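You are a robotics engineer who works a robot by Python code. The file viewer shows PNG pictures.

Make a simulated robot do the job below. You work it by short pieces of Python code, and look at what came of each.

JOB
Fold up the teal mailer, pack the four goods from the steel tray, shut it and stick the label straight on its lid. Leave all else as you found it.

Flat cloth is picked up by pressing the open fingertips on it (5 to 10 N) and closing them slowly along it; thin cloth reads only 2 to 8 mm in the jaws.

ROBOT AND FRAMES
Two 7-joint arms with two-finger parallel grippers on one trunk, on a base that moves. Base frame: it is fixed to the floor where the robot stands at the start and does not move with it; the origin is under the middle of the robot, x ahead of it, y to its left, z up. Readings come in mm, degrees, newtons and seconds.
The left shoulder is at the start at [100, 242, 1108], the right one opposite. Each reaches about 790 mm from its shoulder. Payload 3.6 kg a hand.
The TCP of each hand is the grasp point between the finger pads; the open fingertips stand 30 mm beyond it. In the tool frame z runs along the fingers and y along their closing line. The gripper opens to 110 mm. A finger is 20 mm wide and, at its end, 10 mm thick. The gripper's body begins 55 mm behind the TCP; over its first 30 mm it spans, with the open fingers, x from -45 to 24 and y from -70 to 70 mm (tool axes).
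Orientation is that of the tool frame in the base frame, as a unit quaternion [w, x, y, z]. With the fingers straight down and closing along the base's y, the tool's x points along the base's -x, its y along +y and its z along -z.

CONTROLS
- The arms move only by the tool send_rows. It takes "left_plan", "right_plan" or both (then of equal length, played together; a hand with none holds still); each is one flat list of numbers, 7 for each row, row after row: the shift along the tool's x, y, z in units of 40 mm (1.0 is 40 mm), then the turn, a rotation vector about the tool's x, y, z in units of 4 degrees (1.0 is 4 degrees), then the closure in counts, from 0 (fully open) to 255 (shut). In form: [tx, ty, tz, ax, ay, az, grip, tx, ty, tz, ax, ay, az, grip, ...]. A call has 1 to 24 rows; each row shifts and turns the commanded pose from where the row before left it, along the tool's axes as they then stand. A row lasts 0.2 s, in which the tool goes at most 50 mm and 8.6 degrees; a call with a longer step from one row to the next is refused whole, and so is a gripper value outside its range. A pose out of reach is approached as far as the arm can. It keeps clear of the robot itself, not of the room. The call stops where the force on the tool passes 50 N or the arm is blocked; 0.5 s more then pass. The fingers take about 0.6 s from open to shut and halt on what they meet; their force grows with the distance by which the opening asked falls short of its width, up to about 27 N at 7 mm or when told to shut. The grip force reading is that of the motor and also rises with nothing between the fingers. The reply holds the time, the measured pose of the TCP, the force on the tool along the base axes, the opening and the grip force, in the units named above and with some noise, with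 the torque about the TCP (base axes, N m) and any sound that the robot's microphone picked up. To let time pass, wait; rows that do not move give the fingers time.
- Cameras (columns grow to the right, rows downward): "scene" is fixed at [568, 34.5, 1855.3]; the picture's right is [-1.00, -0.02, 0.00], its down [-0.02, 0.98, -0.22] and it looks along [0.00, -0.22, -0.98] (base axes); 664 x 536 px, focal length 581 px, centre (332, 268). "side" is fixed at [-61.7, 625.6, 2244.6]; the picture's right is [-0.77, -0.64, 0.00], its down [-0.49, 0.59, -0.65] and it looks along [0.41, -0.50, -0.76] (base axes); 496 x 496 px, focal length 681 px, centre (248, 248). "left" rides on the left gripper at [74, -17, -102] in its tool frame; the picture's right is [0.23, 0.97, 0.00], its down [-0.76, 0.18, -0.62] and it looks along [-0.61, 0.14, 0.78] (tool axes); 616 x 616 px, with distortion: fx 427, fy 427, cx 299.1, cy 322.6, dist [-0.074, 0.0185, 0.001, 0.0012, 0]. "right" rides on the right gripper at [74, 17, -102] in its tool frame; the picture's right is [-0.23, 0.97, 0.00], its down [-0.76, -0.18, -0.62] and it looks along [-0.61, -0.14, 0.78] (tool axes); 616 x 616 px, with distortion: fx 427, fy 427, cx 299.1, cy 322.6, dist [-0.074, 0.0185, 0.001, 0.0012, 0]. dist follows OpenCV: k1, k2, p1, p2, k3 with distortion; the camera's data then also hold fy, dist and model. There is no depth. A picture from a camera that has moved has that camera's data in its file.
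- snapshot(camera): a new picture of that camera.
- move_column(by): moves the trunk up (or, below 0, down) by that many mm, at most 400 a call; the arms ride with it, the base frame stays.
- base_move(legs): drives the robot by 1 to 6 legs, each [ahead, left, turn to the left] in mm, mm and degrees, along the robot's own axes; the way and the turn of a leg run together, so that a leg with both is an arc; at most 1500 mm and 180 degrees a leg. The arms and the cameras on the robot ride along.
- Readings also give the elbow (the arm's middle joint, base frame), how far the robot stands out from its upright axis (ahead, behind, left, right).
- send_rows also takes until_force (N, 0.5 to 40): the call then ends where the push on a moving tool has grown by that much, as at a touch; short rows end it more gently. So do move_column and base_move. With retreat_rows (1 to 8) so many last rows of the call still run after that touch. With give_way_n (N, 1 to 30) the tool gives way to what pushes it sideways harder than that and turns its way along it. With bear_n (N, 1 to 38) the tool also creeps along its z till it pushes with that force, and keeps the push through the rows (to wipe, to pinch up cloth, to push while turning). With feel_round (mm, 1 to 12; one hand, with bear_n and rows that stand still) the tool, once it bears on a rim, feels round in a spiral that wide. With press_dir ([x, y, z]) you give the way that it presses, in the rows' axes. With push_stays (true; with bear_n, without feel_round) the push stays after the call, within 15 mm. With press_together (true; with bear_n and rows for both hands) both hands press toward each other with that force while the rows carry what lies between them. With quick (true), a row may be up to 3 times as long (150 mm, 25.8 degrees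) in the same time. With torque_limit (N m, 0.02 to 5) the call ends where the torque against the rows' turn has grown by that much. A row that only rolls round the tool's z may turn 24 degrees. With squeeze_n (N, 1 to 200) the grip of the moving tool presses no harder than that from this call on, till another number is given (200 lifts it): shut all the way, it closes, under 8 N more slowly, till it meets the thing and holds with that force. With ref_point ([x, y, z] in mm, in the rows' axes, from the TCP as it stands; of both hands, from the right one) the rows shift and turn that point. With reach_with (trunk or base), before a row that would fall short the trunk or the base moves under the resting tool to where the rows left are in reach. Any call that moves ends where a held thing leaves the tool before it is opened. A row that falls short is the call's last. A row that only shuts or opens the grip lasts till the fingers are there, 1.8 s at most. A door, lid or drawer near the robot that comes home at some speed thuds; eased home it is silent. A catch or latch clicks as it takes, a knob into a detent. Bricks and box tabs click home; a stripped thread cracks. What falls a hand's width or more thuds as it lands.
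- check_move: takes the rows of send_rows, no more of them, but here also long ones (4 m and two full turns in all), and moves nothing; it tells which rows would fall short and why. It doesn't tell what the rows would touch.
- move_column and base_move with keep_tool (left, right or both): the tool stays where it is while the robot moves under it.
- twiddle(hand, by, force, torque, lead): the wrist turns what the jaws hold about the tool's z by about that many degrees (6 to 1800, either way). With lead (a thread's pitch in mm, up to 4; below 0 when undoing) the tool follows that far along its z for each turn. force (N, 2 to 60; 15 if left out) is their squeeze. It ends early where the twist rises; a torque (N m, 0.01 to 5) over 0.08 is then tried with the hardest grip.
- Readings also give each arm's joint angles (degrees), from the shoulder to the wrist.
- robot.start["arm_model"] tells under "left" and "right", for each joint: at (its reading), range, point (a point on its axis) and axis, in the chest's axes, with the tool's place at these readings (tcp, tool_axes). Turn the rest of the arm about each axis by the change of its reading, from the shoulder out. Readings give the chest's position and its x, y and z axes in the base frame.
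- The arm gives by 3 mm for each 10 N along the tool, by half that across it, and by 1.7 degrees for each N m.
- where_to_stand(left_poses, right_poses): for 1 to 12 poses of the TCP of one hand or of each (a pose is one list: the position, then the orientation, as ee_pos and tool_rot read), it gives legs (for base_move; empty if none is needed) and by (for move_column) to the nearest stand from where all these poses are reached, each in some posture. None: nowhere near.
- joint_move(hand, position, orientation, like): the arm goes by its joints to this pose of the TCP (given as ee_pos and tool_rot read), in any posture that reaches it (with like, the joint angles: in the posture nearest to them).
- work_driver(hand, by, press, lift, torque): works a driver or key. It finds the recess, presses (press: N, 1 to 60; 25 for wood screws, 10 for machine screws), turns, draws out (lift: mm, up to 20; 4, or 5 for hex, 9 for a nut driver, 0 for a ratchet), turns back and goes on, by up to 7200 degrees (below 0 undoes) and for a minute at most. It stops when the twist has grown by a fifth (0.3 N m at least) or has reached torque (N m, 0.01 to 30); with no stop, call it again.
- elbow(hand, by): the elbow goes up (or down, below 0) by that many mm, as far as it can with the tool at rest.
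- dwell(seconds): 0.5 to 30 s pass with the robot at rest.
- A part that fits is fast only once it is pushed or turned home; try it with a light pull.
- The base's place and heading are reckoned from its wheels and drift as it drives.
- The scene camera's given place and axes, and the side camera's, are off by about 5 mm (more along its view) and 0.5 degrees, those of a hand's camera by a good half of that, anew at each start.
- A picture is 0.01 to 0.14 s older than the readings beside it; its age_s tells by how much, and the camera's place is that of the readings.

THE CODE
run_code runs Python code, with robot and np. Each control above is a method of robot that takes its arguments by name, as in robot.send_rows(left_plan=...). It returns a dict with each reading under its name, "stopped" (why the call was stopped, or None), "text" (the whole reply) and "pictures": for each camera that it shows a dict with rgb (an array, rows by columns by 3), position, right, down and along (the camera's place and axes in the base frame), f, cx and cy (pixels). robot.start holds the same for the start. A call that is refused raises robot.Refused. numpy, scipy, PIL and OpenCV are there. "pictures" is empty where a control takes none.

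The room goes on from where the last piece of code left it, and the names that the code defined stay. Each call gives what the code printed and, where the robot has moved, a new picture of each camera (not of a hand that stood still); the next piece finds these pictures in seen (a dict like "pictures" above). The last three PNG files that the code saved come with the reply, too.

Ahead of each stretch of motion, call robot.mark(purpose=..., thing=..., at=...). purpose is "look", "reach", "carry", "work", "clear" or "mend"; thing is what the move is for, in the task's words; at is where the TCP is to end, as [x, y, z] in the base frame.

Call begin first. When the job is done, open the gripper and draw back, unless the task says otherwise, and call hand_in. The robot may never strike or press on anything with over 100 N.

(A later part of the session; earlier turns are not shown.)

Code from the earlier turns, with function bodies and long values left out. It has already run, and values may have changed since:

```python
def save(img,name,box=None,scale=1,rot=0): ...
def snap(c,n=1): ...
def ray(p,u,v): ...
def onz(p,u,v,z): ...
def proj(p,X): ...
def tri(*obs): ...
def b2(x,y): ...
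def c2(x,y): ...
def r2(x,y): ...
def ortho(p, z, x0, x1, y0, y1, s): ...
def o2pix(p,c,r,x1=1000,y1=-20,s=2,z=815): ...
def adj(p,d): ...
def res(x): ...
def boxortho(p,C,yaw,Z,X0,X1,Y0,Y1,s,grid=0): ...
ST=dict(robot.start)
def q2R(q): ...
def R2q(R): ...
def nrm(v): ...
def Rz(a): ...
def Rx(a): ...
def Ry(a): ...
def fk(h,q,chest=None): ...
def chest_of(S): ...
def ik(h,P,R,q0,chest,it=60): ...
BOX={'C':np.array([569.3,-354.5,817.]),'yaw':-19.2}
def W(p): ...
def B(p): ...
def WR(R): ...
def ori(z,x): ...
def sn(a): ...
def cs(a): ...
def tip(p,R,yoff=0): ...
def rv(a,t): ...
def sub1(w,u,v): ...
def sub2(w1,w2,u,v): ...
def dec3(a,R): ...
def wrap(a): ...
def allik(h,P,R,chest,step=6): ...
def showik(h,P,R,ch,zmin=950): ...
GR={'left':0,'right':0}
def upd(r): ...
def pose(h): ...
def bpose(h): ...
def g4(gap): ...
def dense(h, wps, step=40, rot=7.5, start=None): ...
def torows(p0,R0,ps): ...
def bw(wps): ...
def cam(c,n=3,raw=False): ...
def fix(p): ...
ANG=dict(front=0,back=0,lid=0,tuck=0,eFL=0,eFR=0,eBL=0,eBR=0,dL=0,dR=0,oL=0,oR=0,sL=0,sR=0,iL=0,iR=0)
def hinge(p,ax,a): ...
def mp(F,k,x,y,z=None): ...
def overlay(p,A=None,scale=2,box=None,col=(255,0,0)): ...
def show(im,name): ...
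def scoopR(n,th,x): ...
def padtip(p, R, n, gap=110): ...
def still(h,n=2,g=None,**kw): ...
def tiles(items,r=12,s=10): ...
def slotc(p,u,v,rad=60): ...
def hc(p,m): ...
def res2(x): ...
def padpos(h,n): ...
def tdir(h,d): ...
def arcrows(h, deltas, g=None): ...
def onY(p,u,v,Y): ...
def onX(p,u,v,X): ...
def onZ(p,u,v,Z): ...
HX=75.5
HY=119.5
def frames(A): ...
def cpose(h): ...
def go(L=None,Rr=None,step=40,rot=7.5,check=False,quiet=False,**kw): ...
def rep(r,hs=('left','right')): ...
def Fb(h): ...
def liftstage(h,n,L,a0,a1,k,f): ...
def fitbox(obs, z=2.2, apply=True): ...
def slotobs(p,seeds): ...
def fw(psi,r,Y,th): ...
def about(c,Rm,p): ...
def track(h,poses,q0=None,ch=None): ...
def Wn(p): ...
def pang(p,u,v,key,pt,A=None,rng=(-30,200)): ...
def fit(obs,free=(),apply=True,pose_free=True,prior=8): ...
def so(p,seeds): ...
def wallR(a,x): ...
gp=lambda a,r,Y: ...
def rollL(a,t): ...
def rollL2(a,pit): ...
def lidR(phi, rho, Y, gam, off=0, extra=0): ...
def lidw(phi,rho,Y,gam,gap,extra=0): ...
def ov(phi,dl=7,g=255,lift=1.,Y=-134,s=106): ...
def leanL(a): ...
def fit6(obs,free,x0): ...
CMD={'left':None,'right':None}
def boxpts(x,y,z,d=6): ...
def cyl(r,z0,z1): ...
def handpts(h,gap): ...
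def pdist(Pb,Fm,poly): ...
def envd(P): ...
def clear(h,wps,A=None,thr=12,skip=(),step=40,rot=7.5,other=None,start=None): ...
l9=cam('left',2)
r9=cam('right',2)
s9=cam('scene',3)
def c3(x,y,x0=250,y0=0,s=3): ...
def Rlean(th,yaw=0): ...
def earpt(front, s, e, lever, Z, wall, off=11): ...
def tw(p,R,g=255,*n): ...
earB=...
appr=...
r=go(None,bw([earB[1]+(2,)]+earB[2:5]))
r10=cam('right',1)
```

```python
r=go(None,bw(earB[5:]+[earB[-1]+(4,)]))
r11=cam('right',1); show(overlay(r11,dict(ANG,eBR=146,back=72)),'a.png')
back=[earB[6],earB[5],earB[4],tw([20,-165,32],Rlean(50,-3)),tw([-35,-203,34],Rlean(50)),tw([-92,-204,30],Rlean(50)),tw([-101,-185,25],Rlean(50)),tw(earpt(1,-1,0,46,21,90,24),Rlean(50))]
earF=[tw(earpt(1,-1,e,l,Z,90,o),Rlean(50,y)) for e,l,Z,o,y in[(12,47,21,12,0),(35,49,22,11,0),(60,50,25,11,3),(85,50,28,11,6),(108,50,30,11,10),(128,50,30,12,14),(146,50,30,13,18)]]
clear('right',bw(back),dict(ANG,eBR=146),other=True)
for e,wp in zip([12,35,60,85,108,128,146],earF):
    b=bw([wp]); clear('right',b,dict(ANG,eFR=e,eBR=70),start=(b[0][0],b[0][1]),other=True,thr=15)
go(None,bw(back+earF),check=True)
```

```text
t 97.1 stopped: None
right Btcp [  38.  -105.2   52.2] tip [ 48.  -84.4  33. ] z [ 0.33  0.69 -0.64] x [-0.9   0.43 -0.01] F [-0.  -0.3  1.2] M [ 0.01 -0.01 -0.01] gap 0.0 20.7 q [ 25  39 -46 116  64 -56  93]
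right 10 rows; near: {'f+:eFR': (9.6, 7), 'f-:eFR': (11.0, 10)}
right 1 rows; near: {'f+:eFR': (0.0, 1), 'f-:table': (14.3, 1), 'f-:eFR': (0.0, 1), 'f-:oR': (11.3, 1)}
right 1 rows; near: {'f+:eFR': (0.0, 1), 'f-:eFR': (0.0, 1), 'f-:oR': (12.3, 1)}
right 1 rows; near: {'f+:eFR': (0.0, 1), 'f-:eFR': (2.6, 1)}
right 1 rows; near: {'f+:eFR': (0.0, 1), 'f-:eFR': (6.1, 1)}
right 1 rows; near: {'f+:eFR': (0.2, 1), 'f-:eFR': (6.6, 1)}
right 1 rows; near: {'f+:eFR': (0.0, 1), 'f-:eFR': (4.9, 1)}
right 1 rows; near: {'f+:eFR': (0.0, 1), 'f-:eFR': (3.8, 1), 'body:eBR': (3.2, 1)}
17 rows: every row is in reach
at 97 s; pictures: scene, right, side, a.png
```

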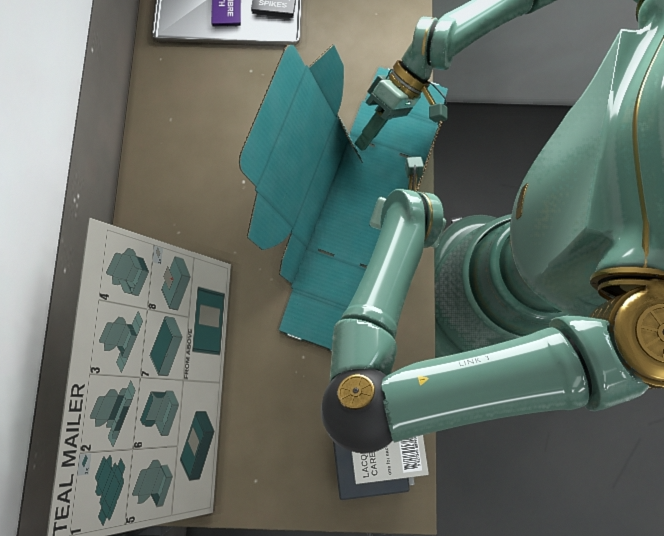

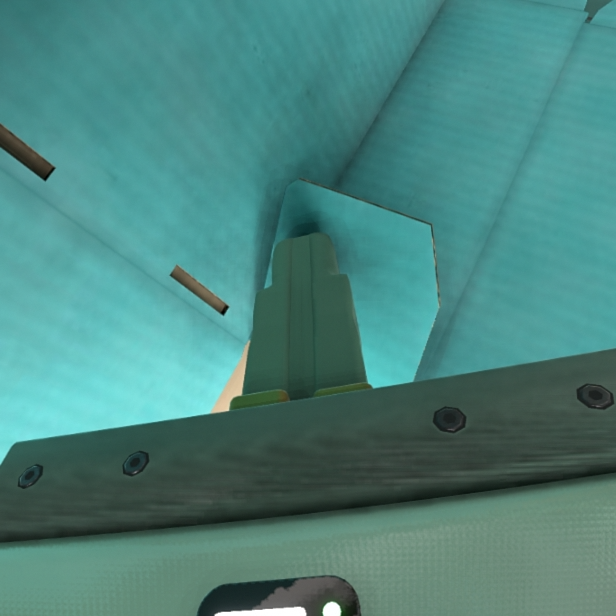

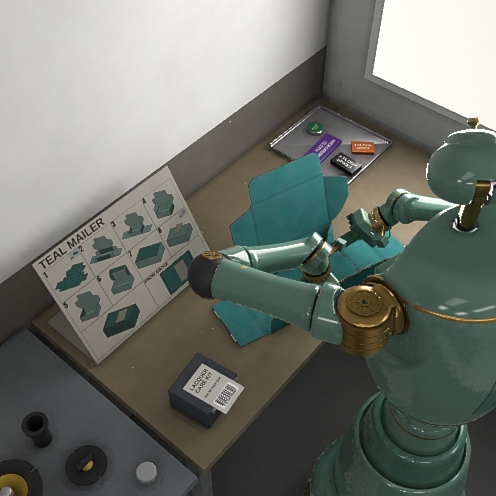

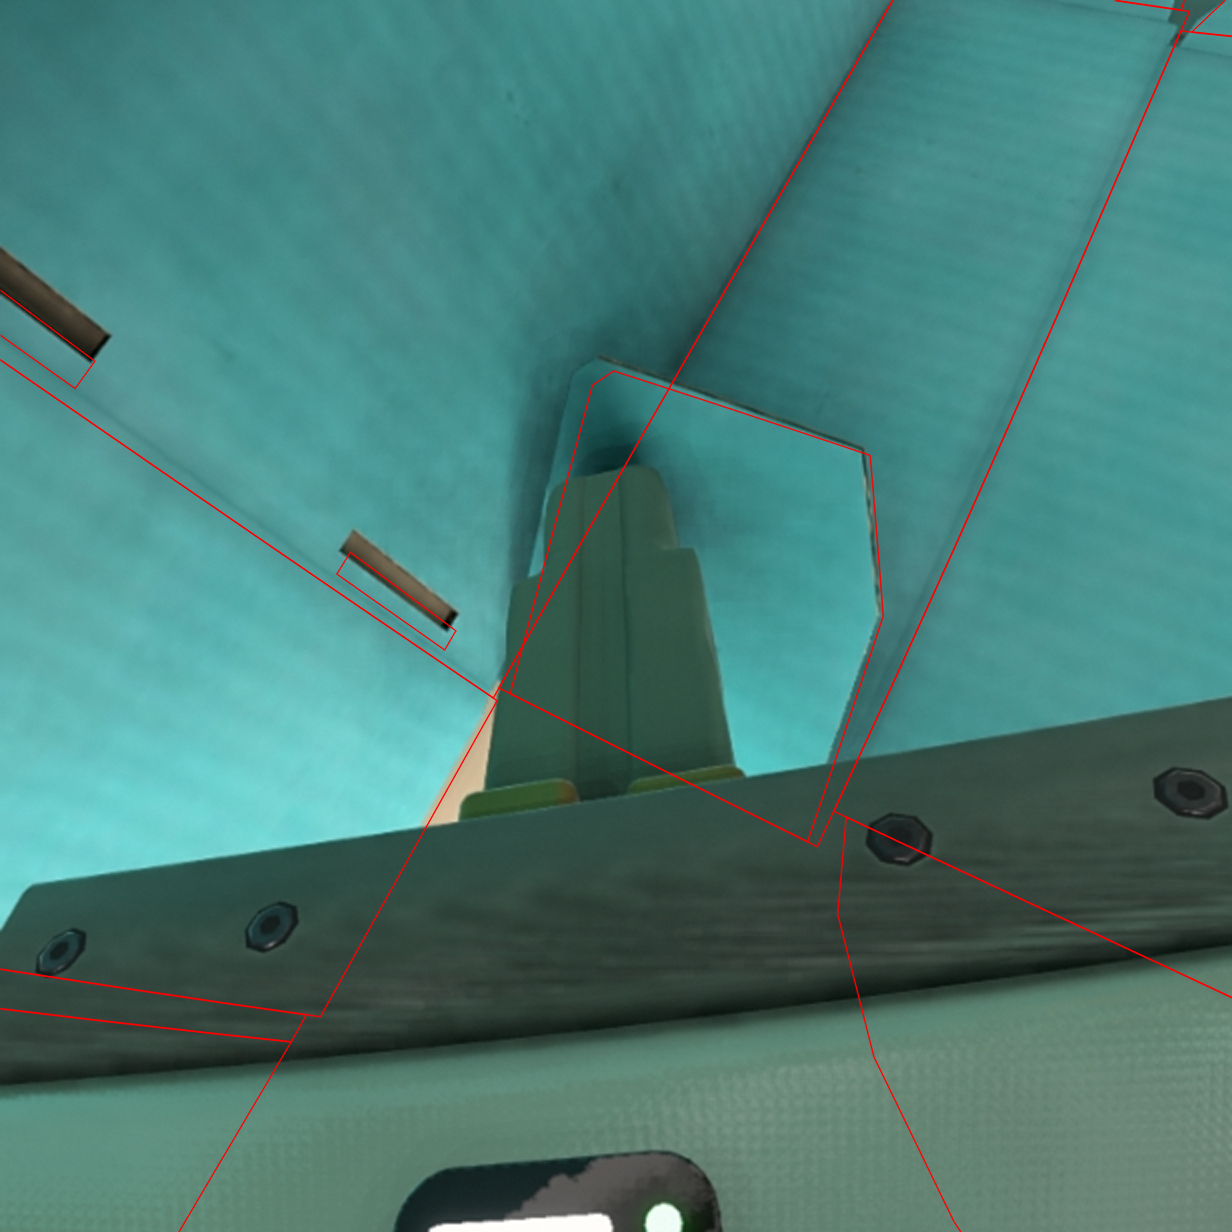

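```python
BOX['C']=W([0,2.5,0])
robot.mark(purpose='reach',thing='front right corner flap',at=list(W(back[-1][0])))
r=go(None,bw(back))
s11=cam('scene',2); ANG.update(eBR=70,back=74); show(overlay(s11,scale=4,box=(290,40,470,220)),'a.png')
earF=[tw(earpt(1,-1,e,l,Z,90,o),Rlean(50,y)) for e,l,Z,o,y in[(12,47,21,12,0),(35,49,22,11,0),(60,50,25,11,0),(85,50,28,11,2),(108,50,30,11,4),(128,50,30,12,6),(146,50,30,13,7)]]
robot.mark(purpose='work',thing='front right corner flap',at=list(W(earF[-1][0])))
r=go(None,bw([earF[0]+(2,)]+earF[1:]+[earF[-1]+(4,)])); rep(r,('left',))
s12=cam('scene',2); show(overlay(s12,dict(ANG,eFR=146),scale=4,box=(290,40,470,220)),'b.png')
```

```text
t 99.7 stopped: None
right Btcp [ -98.8 -185.2   39.5] tip [ -98.4 -162.3   20.2] z [ 0.01  0.76 -0.64] x [-1.    0.01 -0.  ] F [0.4 0.5 0.1] M [-0.03  0.01 -0.01] gap 0.0 21.1 q [ 12  63 -47 127  92 -46  50]
t 102.1 stopped: None
right Btcp [ -33.  -103.1   48.4] tip [-35.5 -80.3  29. ] z [-0.08  0.76 -0.65] x [-0.99 -0.11 -0.01] F [1.  0.  0.4] M [-0.02 -0.01 -0.06] gap 0.0 22.0 q [ 32  44 -54 114  98 -63  57]
t 102.1 stopped: None
left Btcp [-75.   41.3  69. ] tip [-74.7  33.4  40.1] z [ 0.01 -0.26 -0.96] x [-0.01 -0.96  0.26] F [-0.  -0.9 10. ] M [ 0.08 -0.11  0.2 ] gap 2.7 27.1 q [  93   33 -116  126 -130   63  -13]
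at 102 s; pictures: scene, right, side, a.png, b.png
```

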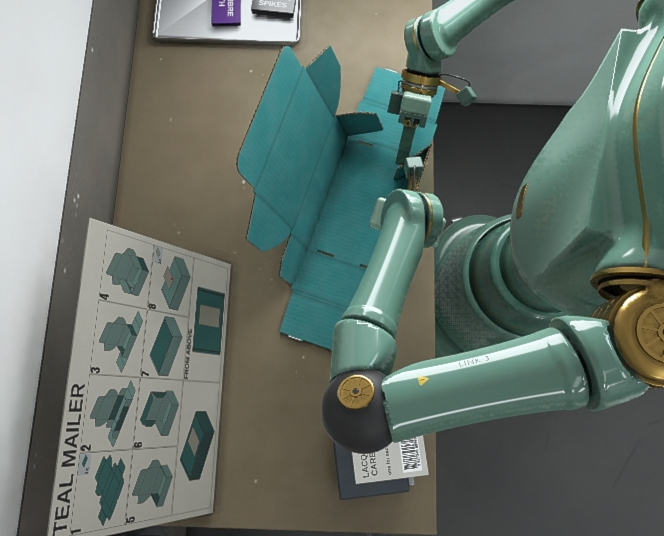

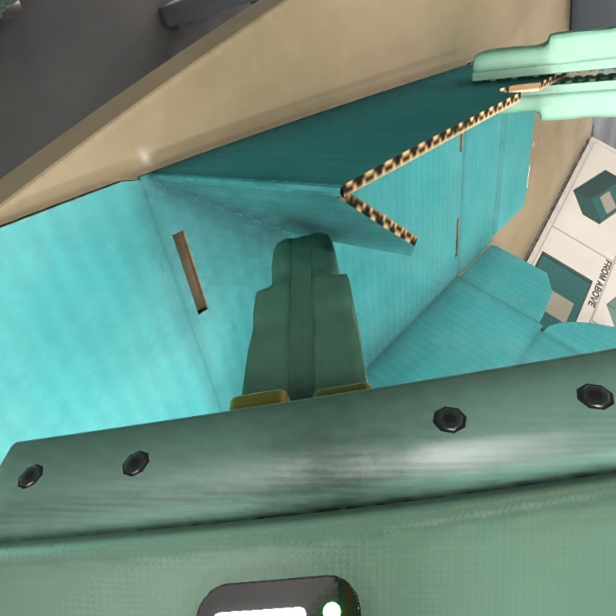

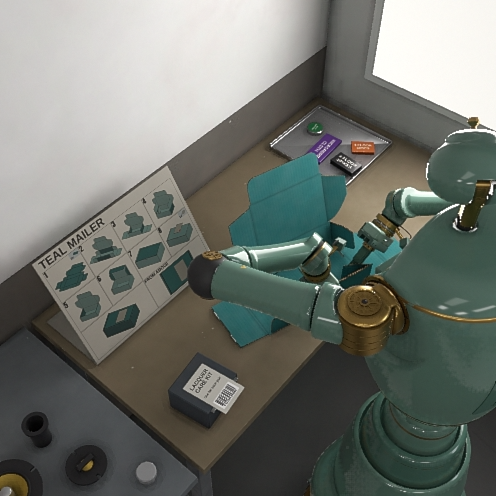

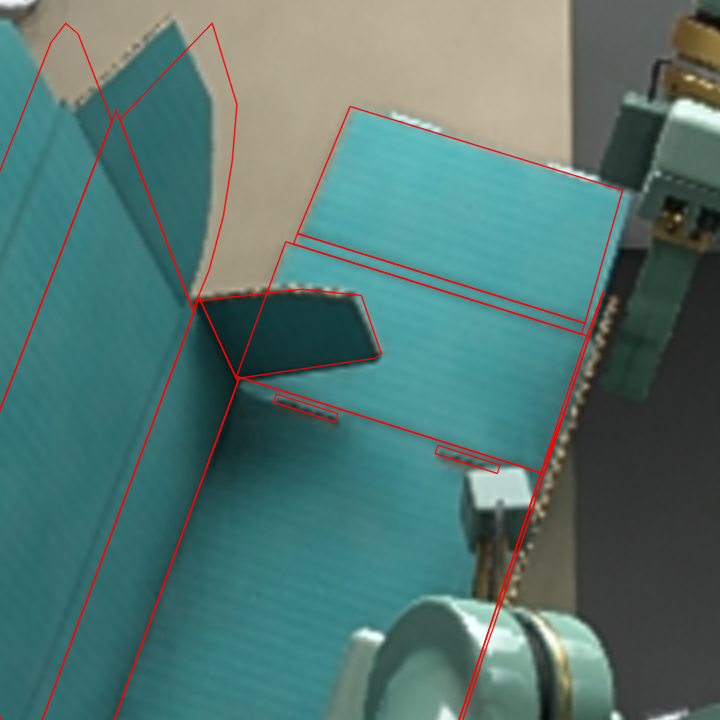

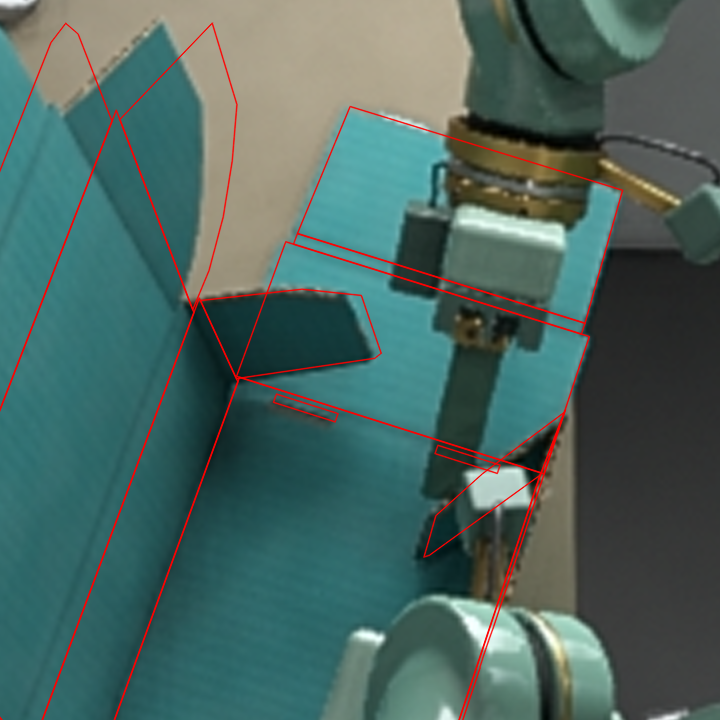

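```python
TH=2.0; ZH=0.5
ANG.update(back=71,lid=-1,eBR=70,eFR=146)
def mir(s,p,R):
    # right-side pose -> the same for side s (+1 left)
    if s<0: return p,R
    M=np.diag([1,-1,1.]); return M@p,M@R@M
def ptpose(c,th,gap,yoff,s=-1,zoff=30):
    R=Rlean(th); return mir(s,np.array(c,float)-R@np.array([0,yoff,zoff]),R)+(g4(gap),)
def sidelift(gam,X,th,gap,s=-1,d=17,r=134):
    u=np.array([0,-cs(gam),sn(gam)]); n=np.array([0,sn(gam),cs(gam)]); H=np.array([X,-HY,.5])
    if gam+th<88: return ptpose(H+u*153.5-1.5*n,th,gap,gap/2+10,s,30-d)
    return ptpose(H+u*r-1.5*n,th,gap,gap/2+10,s)
def sideroll(a,X,th,gap=None,s=-1,l=55,YA=-122):
    root=np.array([X,-HY+6*sn(a/2),75.3+6*cs(a/2)]); c=root+l*np.array([0,sn(a),cs(a)])-1.5*np.array([0,cs(a),-sn(a)])
    if gap is None: gap=(c[1]-YA)/cs(th)
    return ptpose(c,th,gap,gap/2+(10 if a+th<90 else 0),s)
ret=[earF[5],earF[4],earF[3],tw([-25,-170,32],Rlean(50)),tw([-55,-255,26],Rlean(50)),tw([-65,-298,4],Rlean(50))]
und=[tw([-66,-283,-11],Rlean(50)),tw([-66,-268,-23],Rlean(50))]
clear('right',bw(ret+und),other=True); go(None,bw(ret+und),check=True)
lift=[(g,sidelift(g,X,50,gp_)) for g,X,gp_ in[(0,-66,0),(6,-66,0),(13,-66,0),(21,-66,0),(30,-66,0),(40,-64,0),(50,-52,8),(60,-38,24),(70,-24,40),(80,-12,54),(87,-6,62)]]
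def chk(h,wp,A,**k):
    b=bw([wp]); g=GR[h]; GR[h]=wp[2]; clear(h,b,A,start=(b[0][0],b[0][1]),other=True,**k); GR[h]=g
for g,wp in lift: print(g,wp[0].round(0),end=' '); chk('right',wp,dict(ANG,oR=g,eFR=80,eBR=80))
roll=[(a,sideroll(a,-4,th,gp_)) for a,th,gp_ in[(10,47,66),(28,42,70),(48,36,72),(68,30,73),(90,22,73),(110,14,None),(130,6,None),(150,0,None),(165,0,None)]]
for a,wp in roll: print(a,wp[0].round(0),round(110*(1-wp[2]/255)),end=' '); chk('right',wp,dict(ANG,oR=90,sR=a/2,iR=a/2,eFR=90,eBR=90,back=84),thr=15)
```

```text
right 11 rows; near: {'f-:iR': (10.4, 8), 'f+:iR': (3.5, 10), 'f+:table': (11.7, 11)}
11 rows: every row is in reach
0 [ -66. -289.   -0.] right 1 rows; near: {'f+:table': (11.2, 1), 'f+:iR': (0.2, 1), 'f-:iR': (9.4, 1)}
6 [ -66. -289.   16.] right 1 rows; near: {'f+:iR': (0.2, 1), 'f-:iR': (9.5, 1)}
13 [ -66. -286.   34.] right 1 rows; near: {'f+:iR': (0.2, 1), 'f-:iR': (9.6, 1)}
21 [ -66. -280.   55.] right 1 rows; near: {'f+:iR': (0.1, 1), 'f-:iR': (9.8, 1)}
30 [ -66. -270.   77.] right 1 rows; near: {'f+:iR': (0.1, 1), 'f-:iR': (9.9, 1)}
40 [ -64. -253.   97.] right 1 rows; near: {'f+:iR': (0.0, 1), 'f-:iR': (10.0, 1)}
50 [ -52. -239.  111.] right 1 rows; near: {'f+:iR': (0.0, 1)}
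60 [ -38. -225.  118.] right 1 rows; near: {'f+:iR': (0.0, 1)}
70 [ -24. -209.  122.] right 1 rows; near: {'f+:iR': (0.0, 1)}
80 [ -12. -191.  123.] right 1 rows; near: {'f+:iR': (0.0, 1)}
87 [  -6. -177.  122.] right 1 rows; near: {'f+:iR': (0.0, 1)}
10 [  -4. -162.  125.] 66 right 1 rows; near: {'f+:iR': (0.0, 1)}
28 [  -4. -147.  123.] 70 right 1 rows; near: {'f+:iR': (0.0, 1)}
48 [  -4. -132.  116.] 72 right 1 rows; near: {'f+:iR': (0.0, 1)}
68 [  -4. -112.  110.] 73 right 1 rows; near: {'f+:iR': (0.0, 1), 'f-:eFR': (11.1, 1), 'f-:eBR': (11.7, 1), 'f-:oR': (7.9, 1), 'f-:sR': (12.3, 1)}
90 [  -4. -105.   95.] 73 right 1 rows; near: {'f+:iR': (0.0, 1), 'f-:eFR': (9.4, 1), 'f-:eBR': (10.2, 1), 'f-:oR': (6.9, 1)}
110 [ -4. -99.  83.] 61 right 1 rows; near: {'f+:iR': (0.0, 1), 'f-:eFR': (3.5, 1), 'f-:eBR': (4.8, 1), 'f-:oR': (1.0, 1), 'f-:sR': (8.9, 1), 'f-:iR': (14.3, 1)}
130 [  -4. -100.   71.] 51 right 1 rows; near: {'f+:iR': (0.0, 1), 'f-:eFR': (3.5, 1), 'f-:eBR': (4.2, 1), 'f-:oR': (1.0, 1), 'f-:sR': (6.2, 1), 'f-:iR': (11.2, 1), 'body:other': (9.0, 1)}
150 [  -4. -103.   60.] 37 right 1 rows; near: {'f+:iR': (0.0, 1), 'f-:eFR': (3.5, 1), 'f-:eBR': (3.8, 1), 'f-:oR': (1.0, 1), 'f-:sR': (2.5, 1), 'f-:iR': (7.1, 1), 'body:other': (11.6, 1)}
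165 [  -4. -110.   53.] 24 right 1 rows; near: {'f+:iR': (0.0, 1), 'f-:eFR': (3.5, 1), 'f-:eBR': (3.6, 1), 'f-:oR': (1.0, 1), 'f-:sR': (2.7, 1), 'f-:iR': (7.4, 1)}
at 102 s; pictures: scene, side
```

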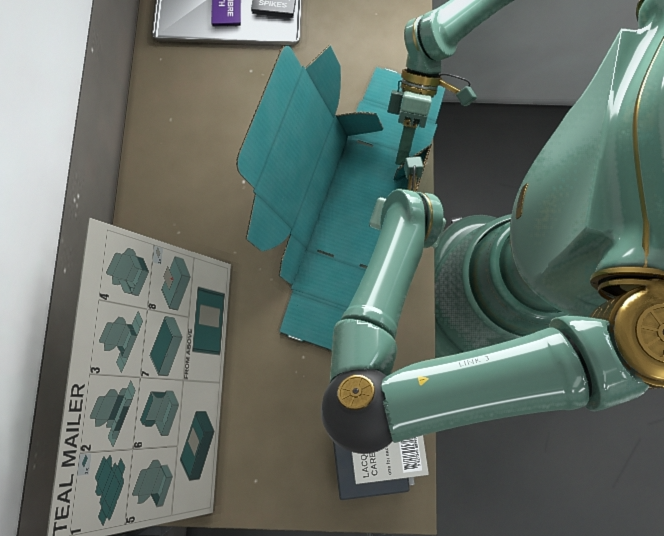

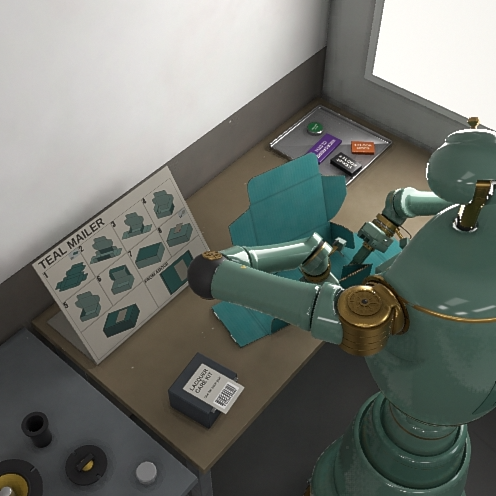

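```python
robot.mark(purpose='reach',thing='right side wall',at=list(W(und[-1][0])))
r=go(None,bw(ret))
def tiltL(da,n=3,f=11):
    p,R=bpose('left'); CMD['left']=None
    wp=[(about([-HX,0,.5],Ry(da*i/n),p),Ry(da*i/n)@R,255) for i in range(1,n+1)]
    return go(bw(wp),bear_n=f,press_dir=tdir('left',[0,0,-1]),push_stays=True)
robot.mark(purpose='work',thing='front wall of the mailer',at=list(pose('left')[0]))
r=tiltL(-14); ANG.update(front=76,eFR=70)
r12=cam('right',1); s12=cam('scene',2); show(overlay(r12),'a.png'); show(overlay(s12,scale=4,box=(290,40,470,220)),'b.png')
```

```text
t 104.3 stopped: None
right Btcp [ -68.2 -319.4   23.5] tip [ -68.  -296.5    4.2] z [ 0.01  0.76 -0.64] x [-1.    0.   -0.01] F [ 0.3  1.1 -0.5] M [0. 0. 0.] gap 0.0 20.9 q [  2  76 -34 110 134 -51   9]
t 105.4 stopped: None
left Btcp [-90.3  40.9  68. ] tip [-82.9  33.   40. ] z [ 0.25 -0.26 -0.93] x [-0.07 -0.96  0.26] F [-0.1  1.9  9.7] M [-0.05 -0.28  0.1 ] gap 2.7 26.9 q [  90   33 -121  136 -161   72    2]
at 105 s; pictures: scene, right, left, side, a.png, b.png
```

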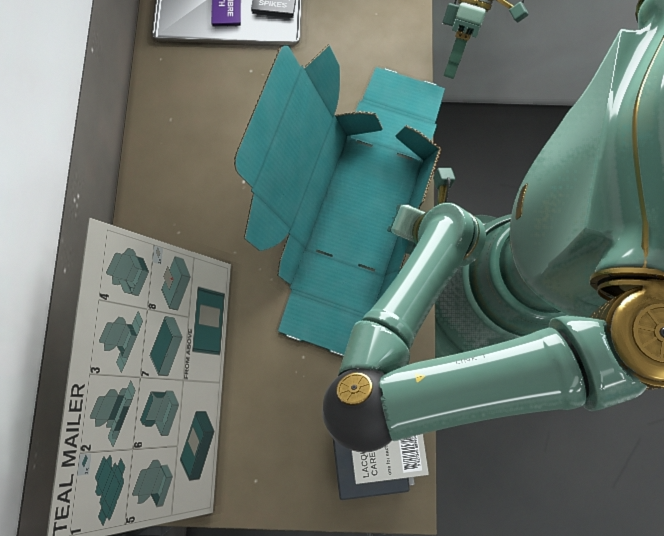

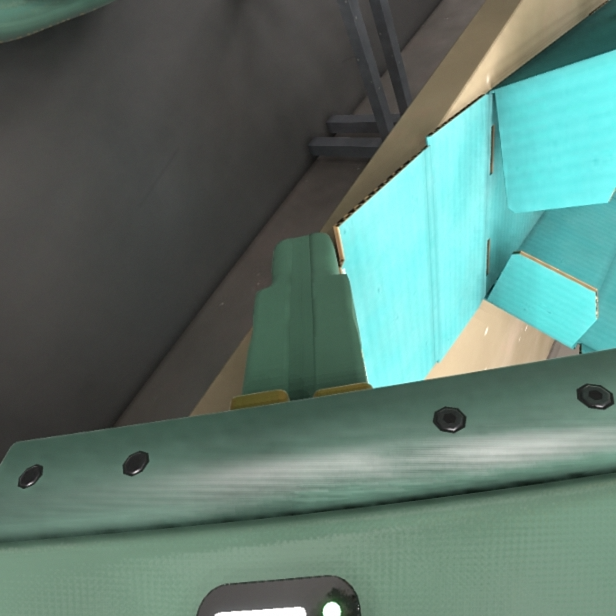

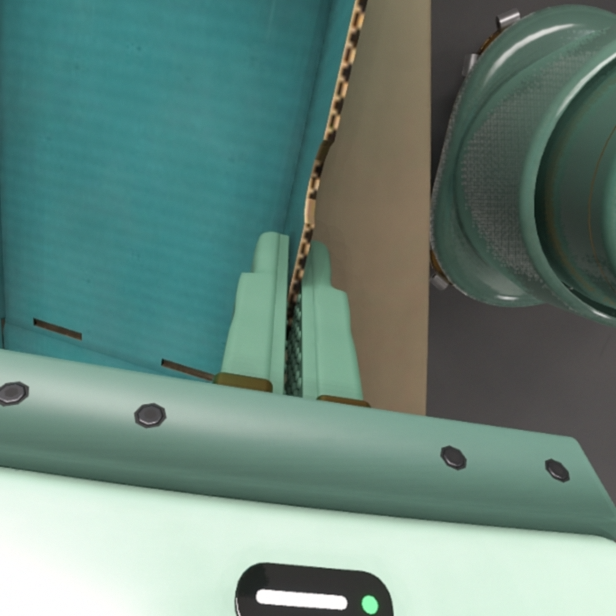

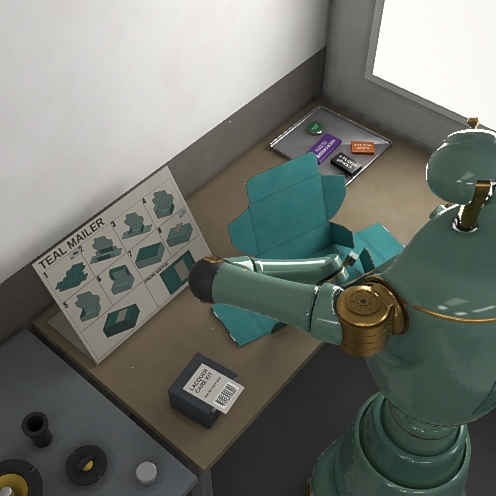

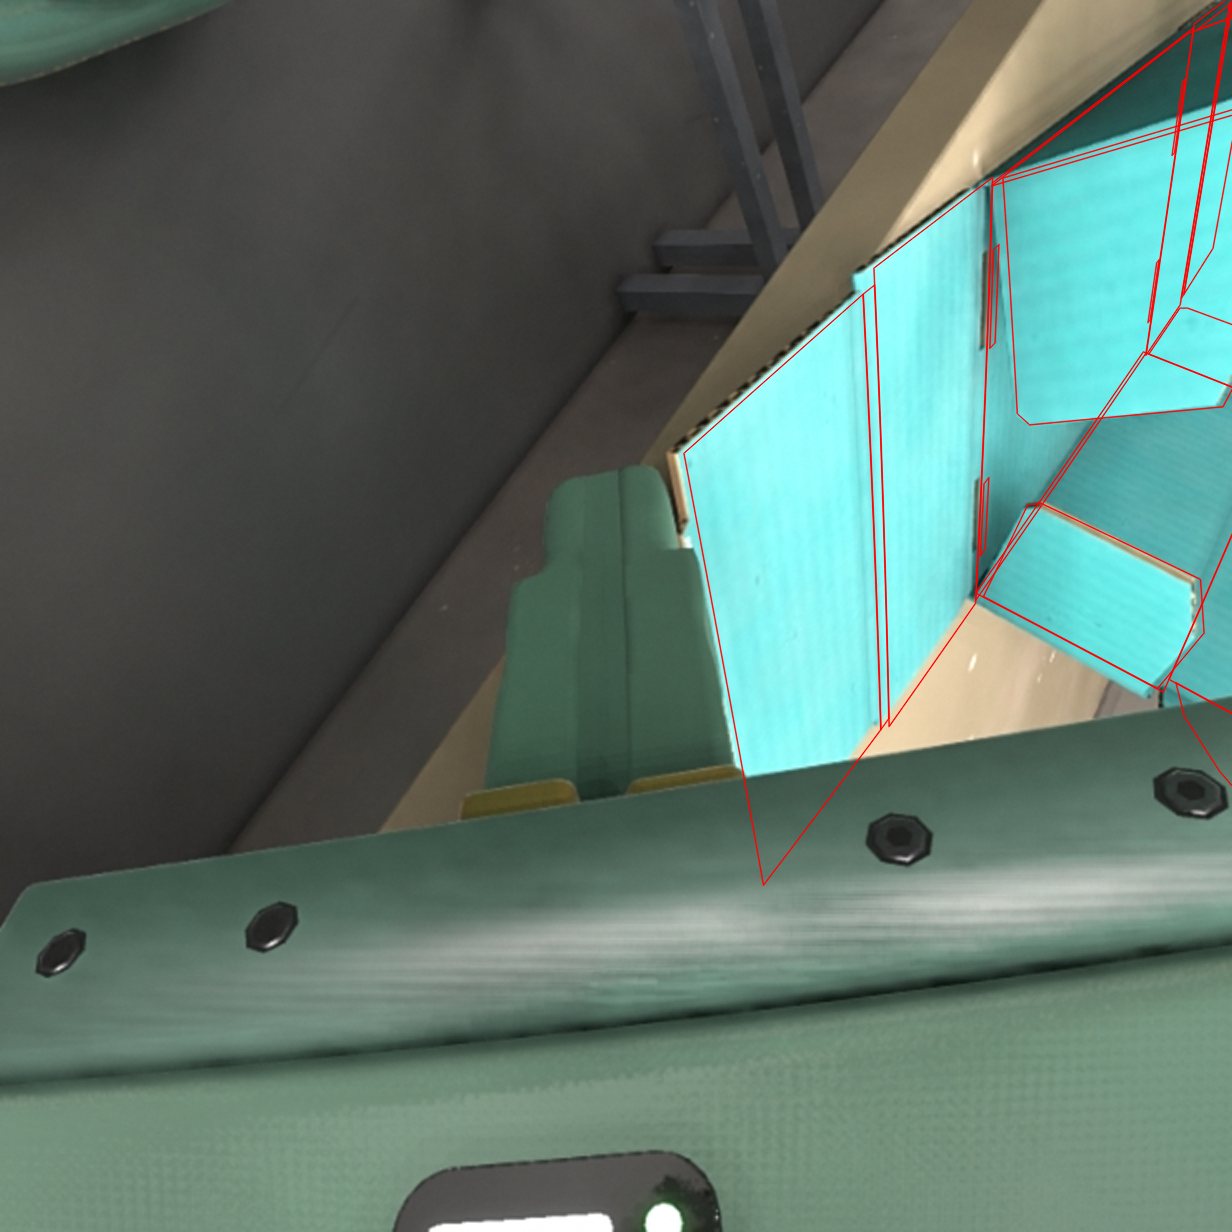

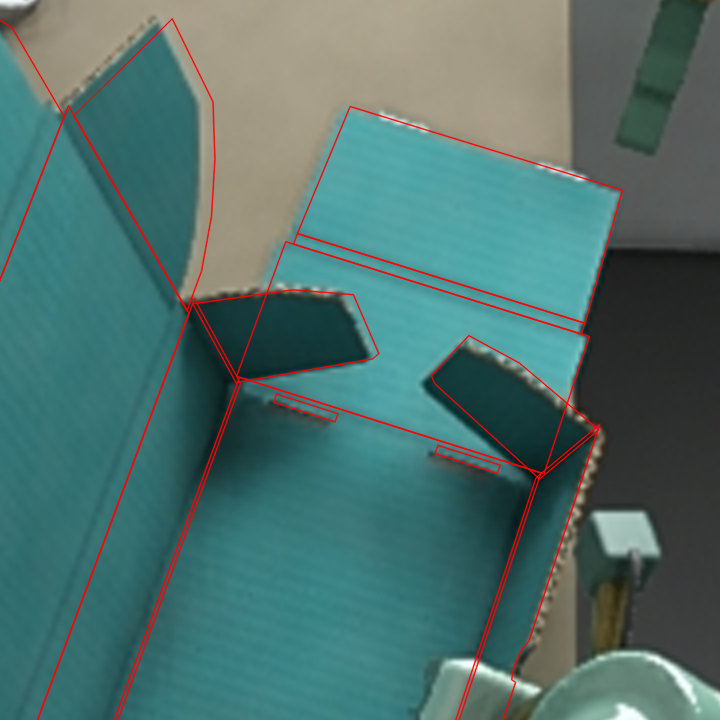

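```python
np.set_printoptions(suppress=True,precision=2,linewidth=200)
def pw(wp): 
    p,R,g=wp[:3]; return 'p%s tip%s z%s y%s gap%.0f %s'%(np.round(p,1),np.round(p+30*R[:,2],1),R[:,2].round(2),R[:,1].round(2),110*(1-g/255),wp[3:])
print('und'); [print(pw(w)) for w in und]
print('lift'); [print(g,pw(w)) for g,w in lift]
print('roll'); [print(g,pw(w)) for g,w in roll]
print({k:v for k,v in ST.items() if k not in('pictures','text')})
sc=cam('scene',3); sd=cam('side',3); pr=cam('right',2); pl=cam('left',2)
save(sc['rgb'],'a.png',scale=2); save(pr['rgb'],'b.png',scale=1.5); save(pl['rgb'],'c.png',scale=1.5)
```

```text
und
p[ -66.  -306.     8.3] tip[ -66. -283.  -11.] z[ 0.    0.77 -0.64] y[0.   0.64 0.77] gap0 ()
p[ -66.  -291.    -3.7] tip[ -66. -268.  -23.] z[ 0.    0.77 -0.64] y[0.   0.64 0.77] gap0 ()
lift
0 p[ -66.  -289.4   -0.3] tip[ -66.  -266.4  -19.6] z[ 0.    0.77 -0.64] y[0.   0.64 0.77] gap0 ()
6 p[ -66.  -288.7   15.7] tip[ -66.  -265.7   -3.5] z[ 0.    0.77 -0.64] y[0.   0.64 0.77] gap0 ()
13 p[ -66.  -285.8   34.3] tip[ -66.  -262.8   15. ] z[ 0.    0.77 -0.64] y[0.   0.64 0.77] gap0 ()
21 p[ -66.  -279.7   54.8] tip[ -66.  -256.7   35.5] z[ 0.    0.77 -0.64] y[0.   0.64 0.77] gap0 ()
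30 p[ -66.  -269.6   76.6] tip[ -66.  -246.6   57.4] z[ 0.    0.77 -0.64] y[0.   0.64 0.77] gap0 ()
40 p[ -64.  -252.5   97.1] tip[ -64.  -229.5   77.8] z[ 0.    0.77 -0.64] y[0.   0.64 0.77] gap0 ()
50 p[ -52.  -238.8  110.7] tip[ -52.  -215.8   91.5] z[ 0.    0.77 -0.64] y[0.   0.64 0.77] gap8 ()
60 p[ -38.  -224.9  118.2] tip[ -38.  -201.9   98.9] z[ 0.    0.77 -0.64] y[0.   0.64 0.77] gap24 ()
70 p[ -24.  -209.   122.2] tip[ -24.  -186.   102.9] z[ 0.    0.77 -0.64] y[0.   0.64 0.77] gap40 ()
80 p[ -12.  -191.   123.1] tip[ -12.  -168.   103.9] z[ 0.    0.77 -0.64] y[0.   0.64 0.77] gap54 ()
87 p[  -6.  -177.3  122.1] tip[  -6.  -154.4  102.8] z[ 0.    0.77 -0.64] y[0.   0.64 0.77] gap62 ()
roll
10 p[  -4.  -162.2  124.7] tip[  -4.  -140.2  104.3] z[ 0.    0.73 -0.68] y[0.   0.68 0.73] gap66 ()
28 p[  -4.  -147.1  122.6] tip[  -4.  -127.   100.3] z[ 0.    0.67 -0.74] y[0.   0.74 0.67] gap70 ()
48 p[  -4.  -132.   115.9] tip[  -4.  -114.4   91.7] z[ 0.    0.59 -0.81] y[0.   0.81 0.59] gap72 ()
68 p[  -4.  -112.3  110. ] tip[ -4.  -97.3  84. ] z[ 0.    0.5  -0.87] y[0.   0.87 0.5 ] gap73 ()
90 p[  -4.  -105.3   95.2] tip[ -4.  -94.1  67.4] z[ 0.    0.37 -0.93] y[0.   0.93 0.37] gap73 ()
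110 p[ -4.  -99.5  83. ] tip[ -4.  -92.2  53.9] z[ 0.    0.24 -0.97] y[0.   0.97 0.24] gap61 ()
130 p[ -4.  -99.6  70.8] tip[ -4.  -96.5  40.9] z[ 0.    0.1  -0.99] y[0.   0.99 0.1 ] gap51 ()
150 p[  -4.  -103.5   60. ] tip[  -4.  -103.5   30. ] z[ 0.  0. -1.] y[0. 1. 0.] gap37 ()
165 p[  -4.  -109.9   53.3] tip[  -4.  -109.9   23.3] z[ 0.  0. -1.] y[0. 1. 0.] gap24 ()
{'stopped': None, 'clock': 105.4, 'left_ee_pos': [434.0, -259.2, 889.3], 'left_tool_rot': [-0.031, -0.566, 0.804, -0.182], 'left_force': [0.5, 1.8, 9.7], 'left_wrist_torque': [-0.13, -0.25, 0.1], 'left_finger_gap': 2.7, 'left_finger_force': 26.9, 'left_joint angles': [90.3, 32.9, -120.8, 136.2, -160.6, 72.5, 1.7], 'left_elbow': [532.7, 43.9, 1173.8], 'right_ee_pos': [346.7, -609.2, 844.7], 'right_tool_rot': [0.068, 0.139, 0.896, 0.416], 'right_force': [-0.1, 1.0, 0.1], 'right_wrist_torque': [-0.02, 0.03, 0.0], 'right_finger_gap': 0.0, 'right_finger_force': 21.0, 'right_joint angles': [1.8, 75.8, -34.6, 110.3, 134.1, -51.0, 9.6], 'right_elbow': [65.8, -802.1, 1124.0], 'trunk travel left (down, up)': [-334.0, 429.0], 'robot x, y, heading': [113.3, -258.6, -13.2], 'stands out': [407.0, 304.0, 463.0, 611.0], 'chest position': [155.9, -269.7, 1219.7], 'chest axes': [[0.966, -0.2293, -0.119], [0.2309, 0.973, -0.0001], [0.1158, -0.0274, 0.9929]], 'arm_model': {'left': {'at': [119.05, -0.47, -95.94, 96.27, -104.81, 99.03, -115.52], 'range': [[-66.0, 170.0], [-23.0, 147.0], [-147.0, 147.0], [2.0, 144.0], [-164.0, 164.0], [-164.0, 164.0], [-172.0, 172.0]], 'point': [[19.4, 173.9, 0.1], [19.4, 242.0, 0.1], [101.2, 241.2, 45.6], [293.3, 210.4, 149.0], [313.9, 116.0, 149.3], [303.6, -77.5, 120.6], [315.9, -77.5, 66.9]], 'axis': [[-0.0001, -1.0, 0.0002], [-0.486, 0.0002, 0.8739], [-0.8739, 0.0081, -0.486], [0.4842, 0.1032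, -0.8689], [0.0526, 0.9878, 0.1467], [0.6503, 0.3735, 0.6615], [-0.2232, 0.0013, 0.9748]], 'slides': [False, False, False, False, False, False, False], 'tcp': [346.0, -77.7, -64.6], 'tool_axes': [[-0.9748, 0.0002, -0.2232], [0.0005, 1.0, -0.0012], [0.2232, -0.0013, -0.9748]]}, 'right': {'at': [18.91, 134.42, -35.18, 131.58, 129.42, -52.78, 28.05], 'range': [[-66.0, 170.0], [-23.0, 147.0], [-147.0, 147.0], [2.0, 144.0], [-164.0, 164.0], [-164.0, 164.0], [-172.0, 172.0]], 'point': [[19.4, -173.4, 0.2], [19.4, -241.5, 0.2], [-1.9, -308.3, 62.2], [-25.1, -476.0, 203.2], [63.9, -483.5, 166.2], [226.2, -449.8, 62.0], [238.5, -449.8, 8.4]], 'axis': [[-0.0001, -1.0, 0.0002], [-0.9459, 0.0, -0.3246], [-0.2272, -0.7141, 0.6622], [0.3555, 0.5722, 0.739], [0.829, 0.1722, -0.5321], [0.5079, -0.7649, -0.3962], [0.2234, -0.0007, -0.9747]], 'slides': [False, False, False, False, False, False, False], 'tcp': [268.7, -449.9, -123.2], 'tool_axes': [[-0.9747, 0.0009, -0.2234], [0.001, 1.0, -0.0005], [0.2234, -0.0007, -0.9747]]}}, "left joints allow a turn about the tool's z of": [210.0, -190.0], 'stopped in row 3 (left hand)': "the force on the tool changed by as much as was asked; the commanded pose now lies on the row's line, as far along as the tool got", 'left_mean force': [-0.56, -1.31, 11.4], 'left_still pressing with': 11, 'right_mean force': [0.58, -0.58, 0.27], "right joints allow a turn about the tool's z of": [170.0, -210.0], 'stopped in row 5 (right hand)': "the force on the tool changed by as much as was asked; the commanded pose now lies on the row's line, as far along as the tool got", 'stopped in row 6 (right hand)': 'the held thing left the tool; the commanded pose is now the measured one', 'left hand out of reach, approached as far as the arm can': "row 5 (row 5: the arm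 would meet the robot's body; short by 6.0 mm and 2.0 degrees)"}
at 105 s; pictures: a.png, b.png, c.png
```

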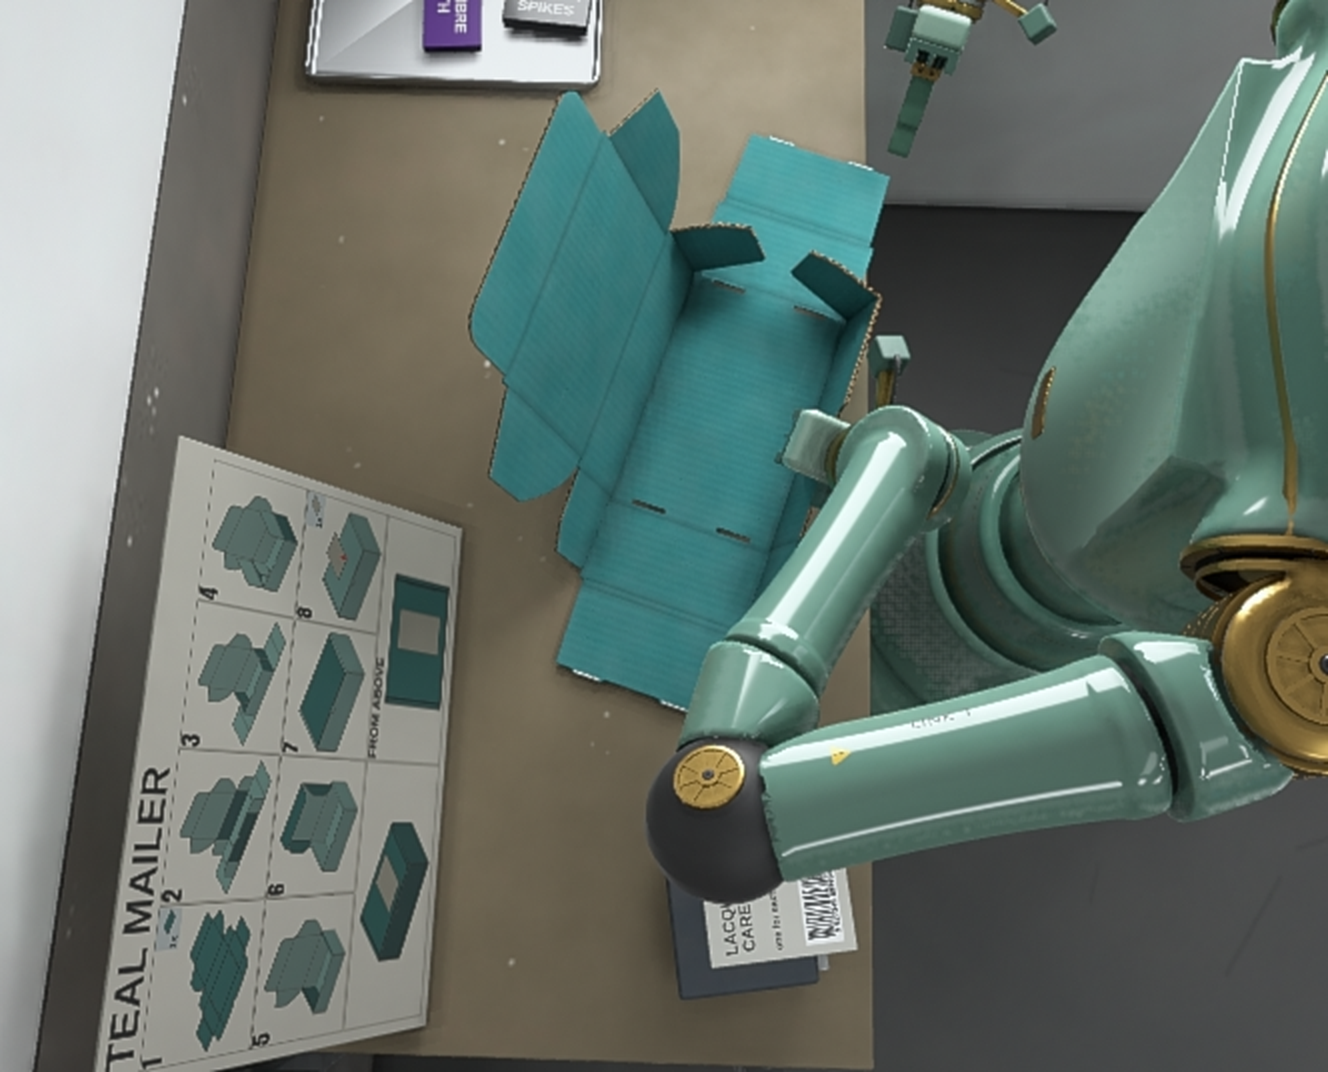

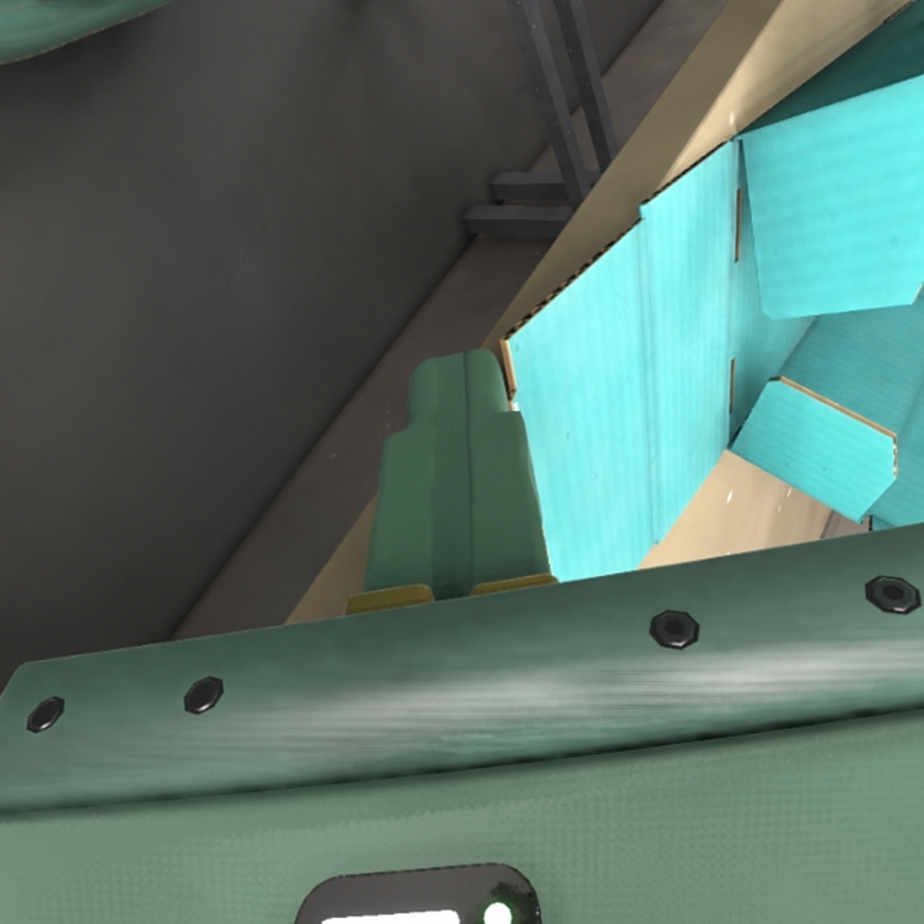

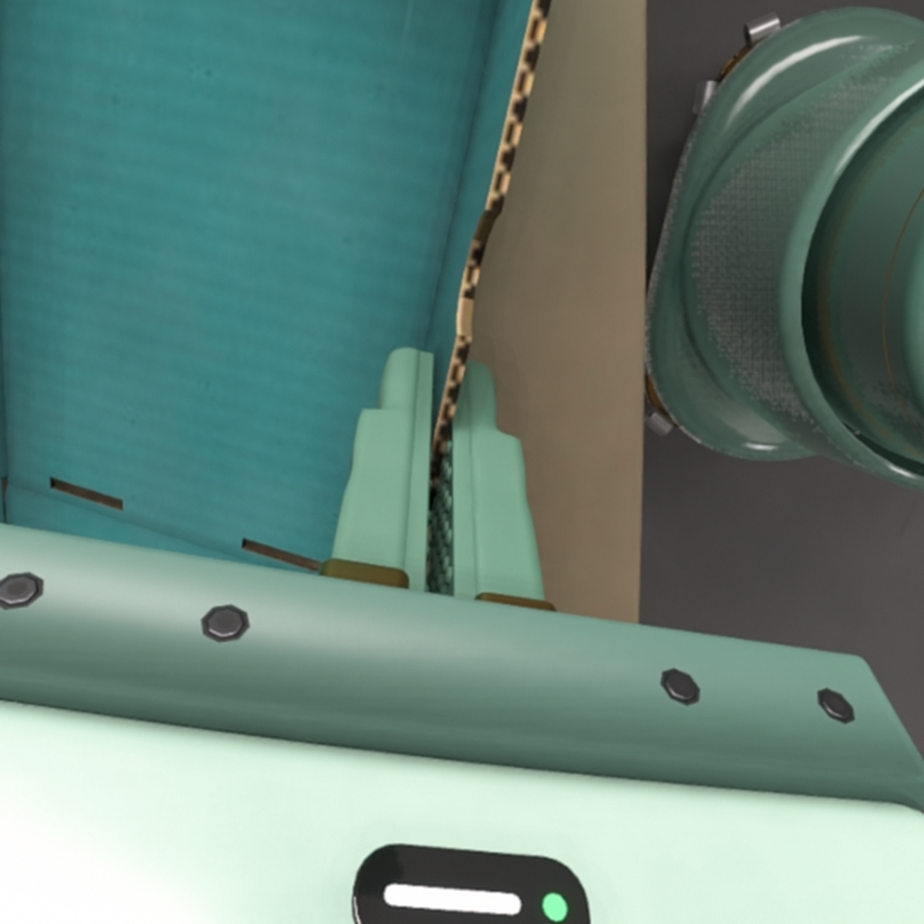

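```python
robot.mark(purpose='work',thing='right side wall of the teal mailer',at=[float(v) for v in W(lift[-1][1][0])])
r=go(None,bw(und+[w for g,w in lift[:5]]))
rep(r,('left',))
sc=cam('scene',2); pr=cam('right',2); pl=cam('left',2)
show(overlay(sc,dict(ANG,oR=30),3,(200,0,520,330)),'a.png'); show(overlay(pr,dict(ANG,oR=30),1.5),'b.png')
```

```text
t 107.3 stopped: None
right Btcp [ -66.8 -270.9   76. ] tip [ -66.5 -248.    56.6] z [ 0.01  0.76 -0.65] x [-1.    0.01 -0.01] F [ 0.4 -1.  -0.6] M [-0.01 -0.03 -0.03] gap 0.0 21.7 q [  9  78 -37 122 124 -48  28]
t 107.3 stopped: None
left Btcp [-90.3  40.9  68. ] tip [-83.  33.  40.] z [ 0.25 -0.26 -0.93] x [-0.07 -0.96  0.25] F [ 0.2  0.6 10.6] M [-0.15 -0.24  0.08] gap 2.7 26.9 q [  90   33 -121  136 -160   72    2]
at 107 s; pictures: scene, right, side, a.png, b.png
```

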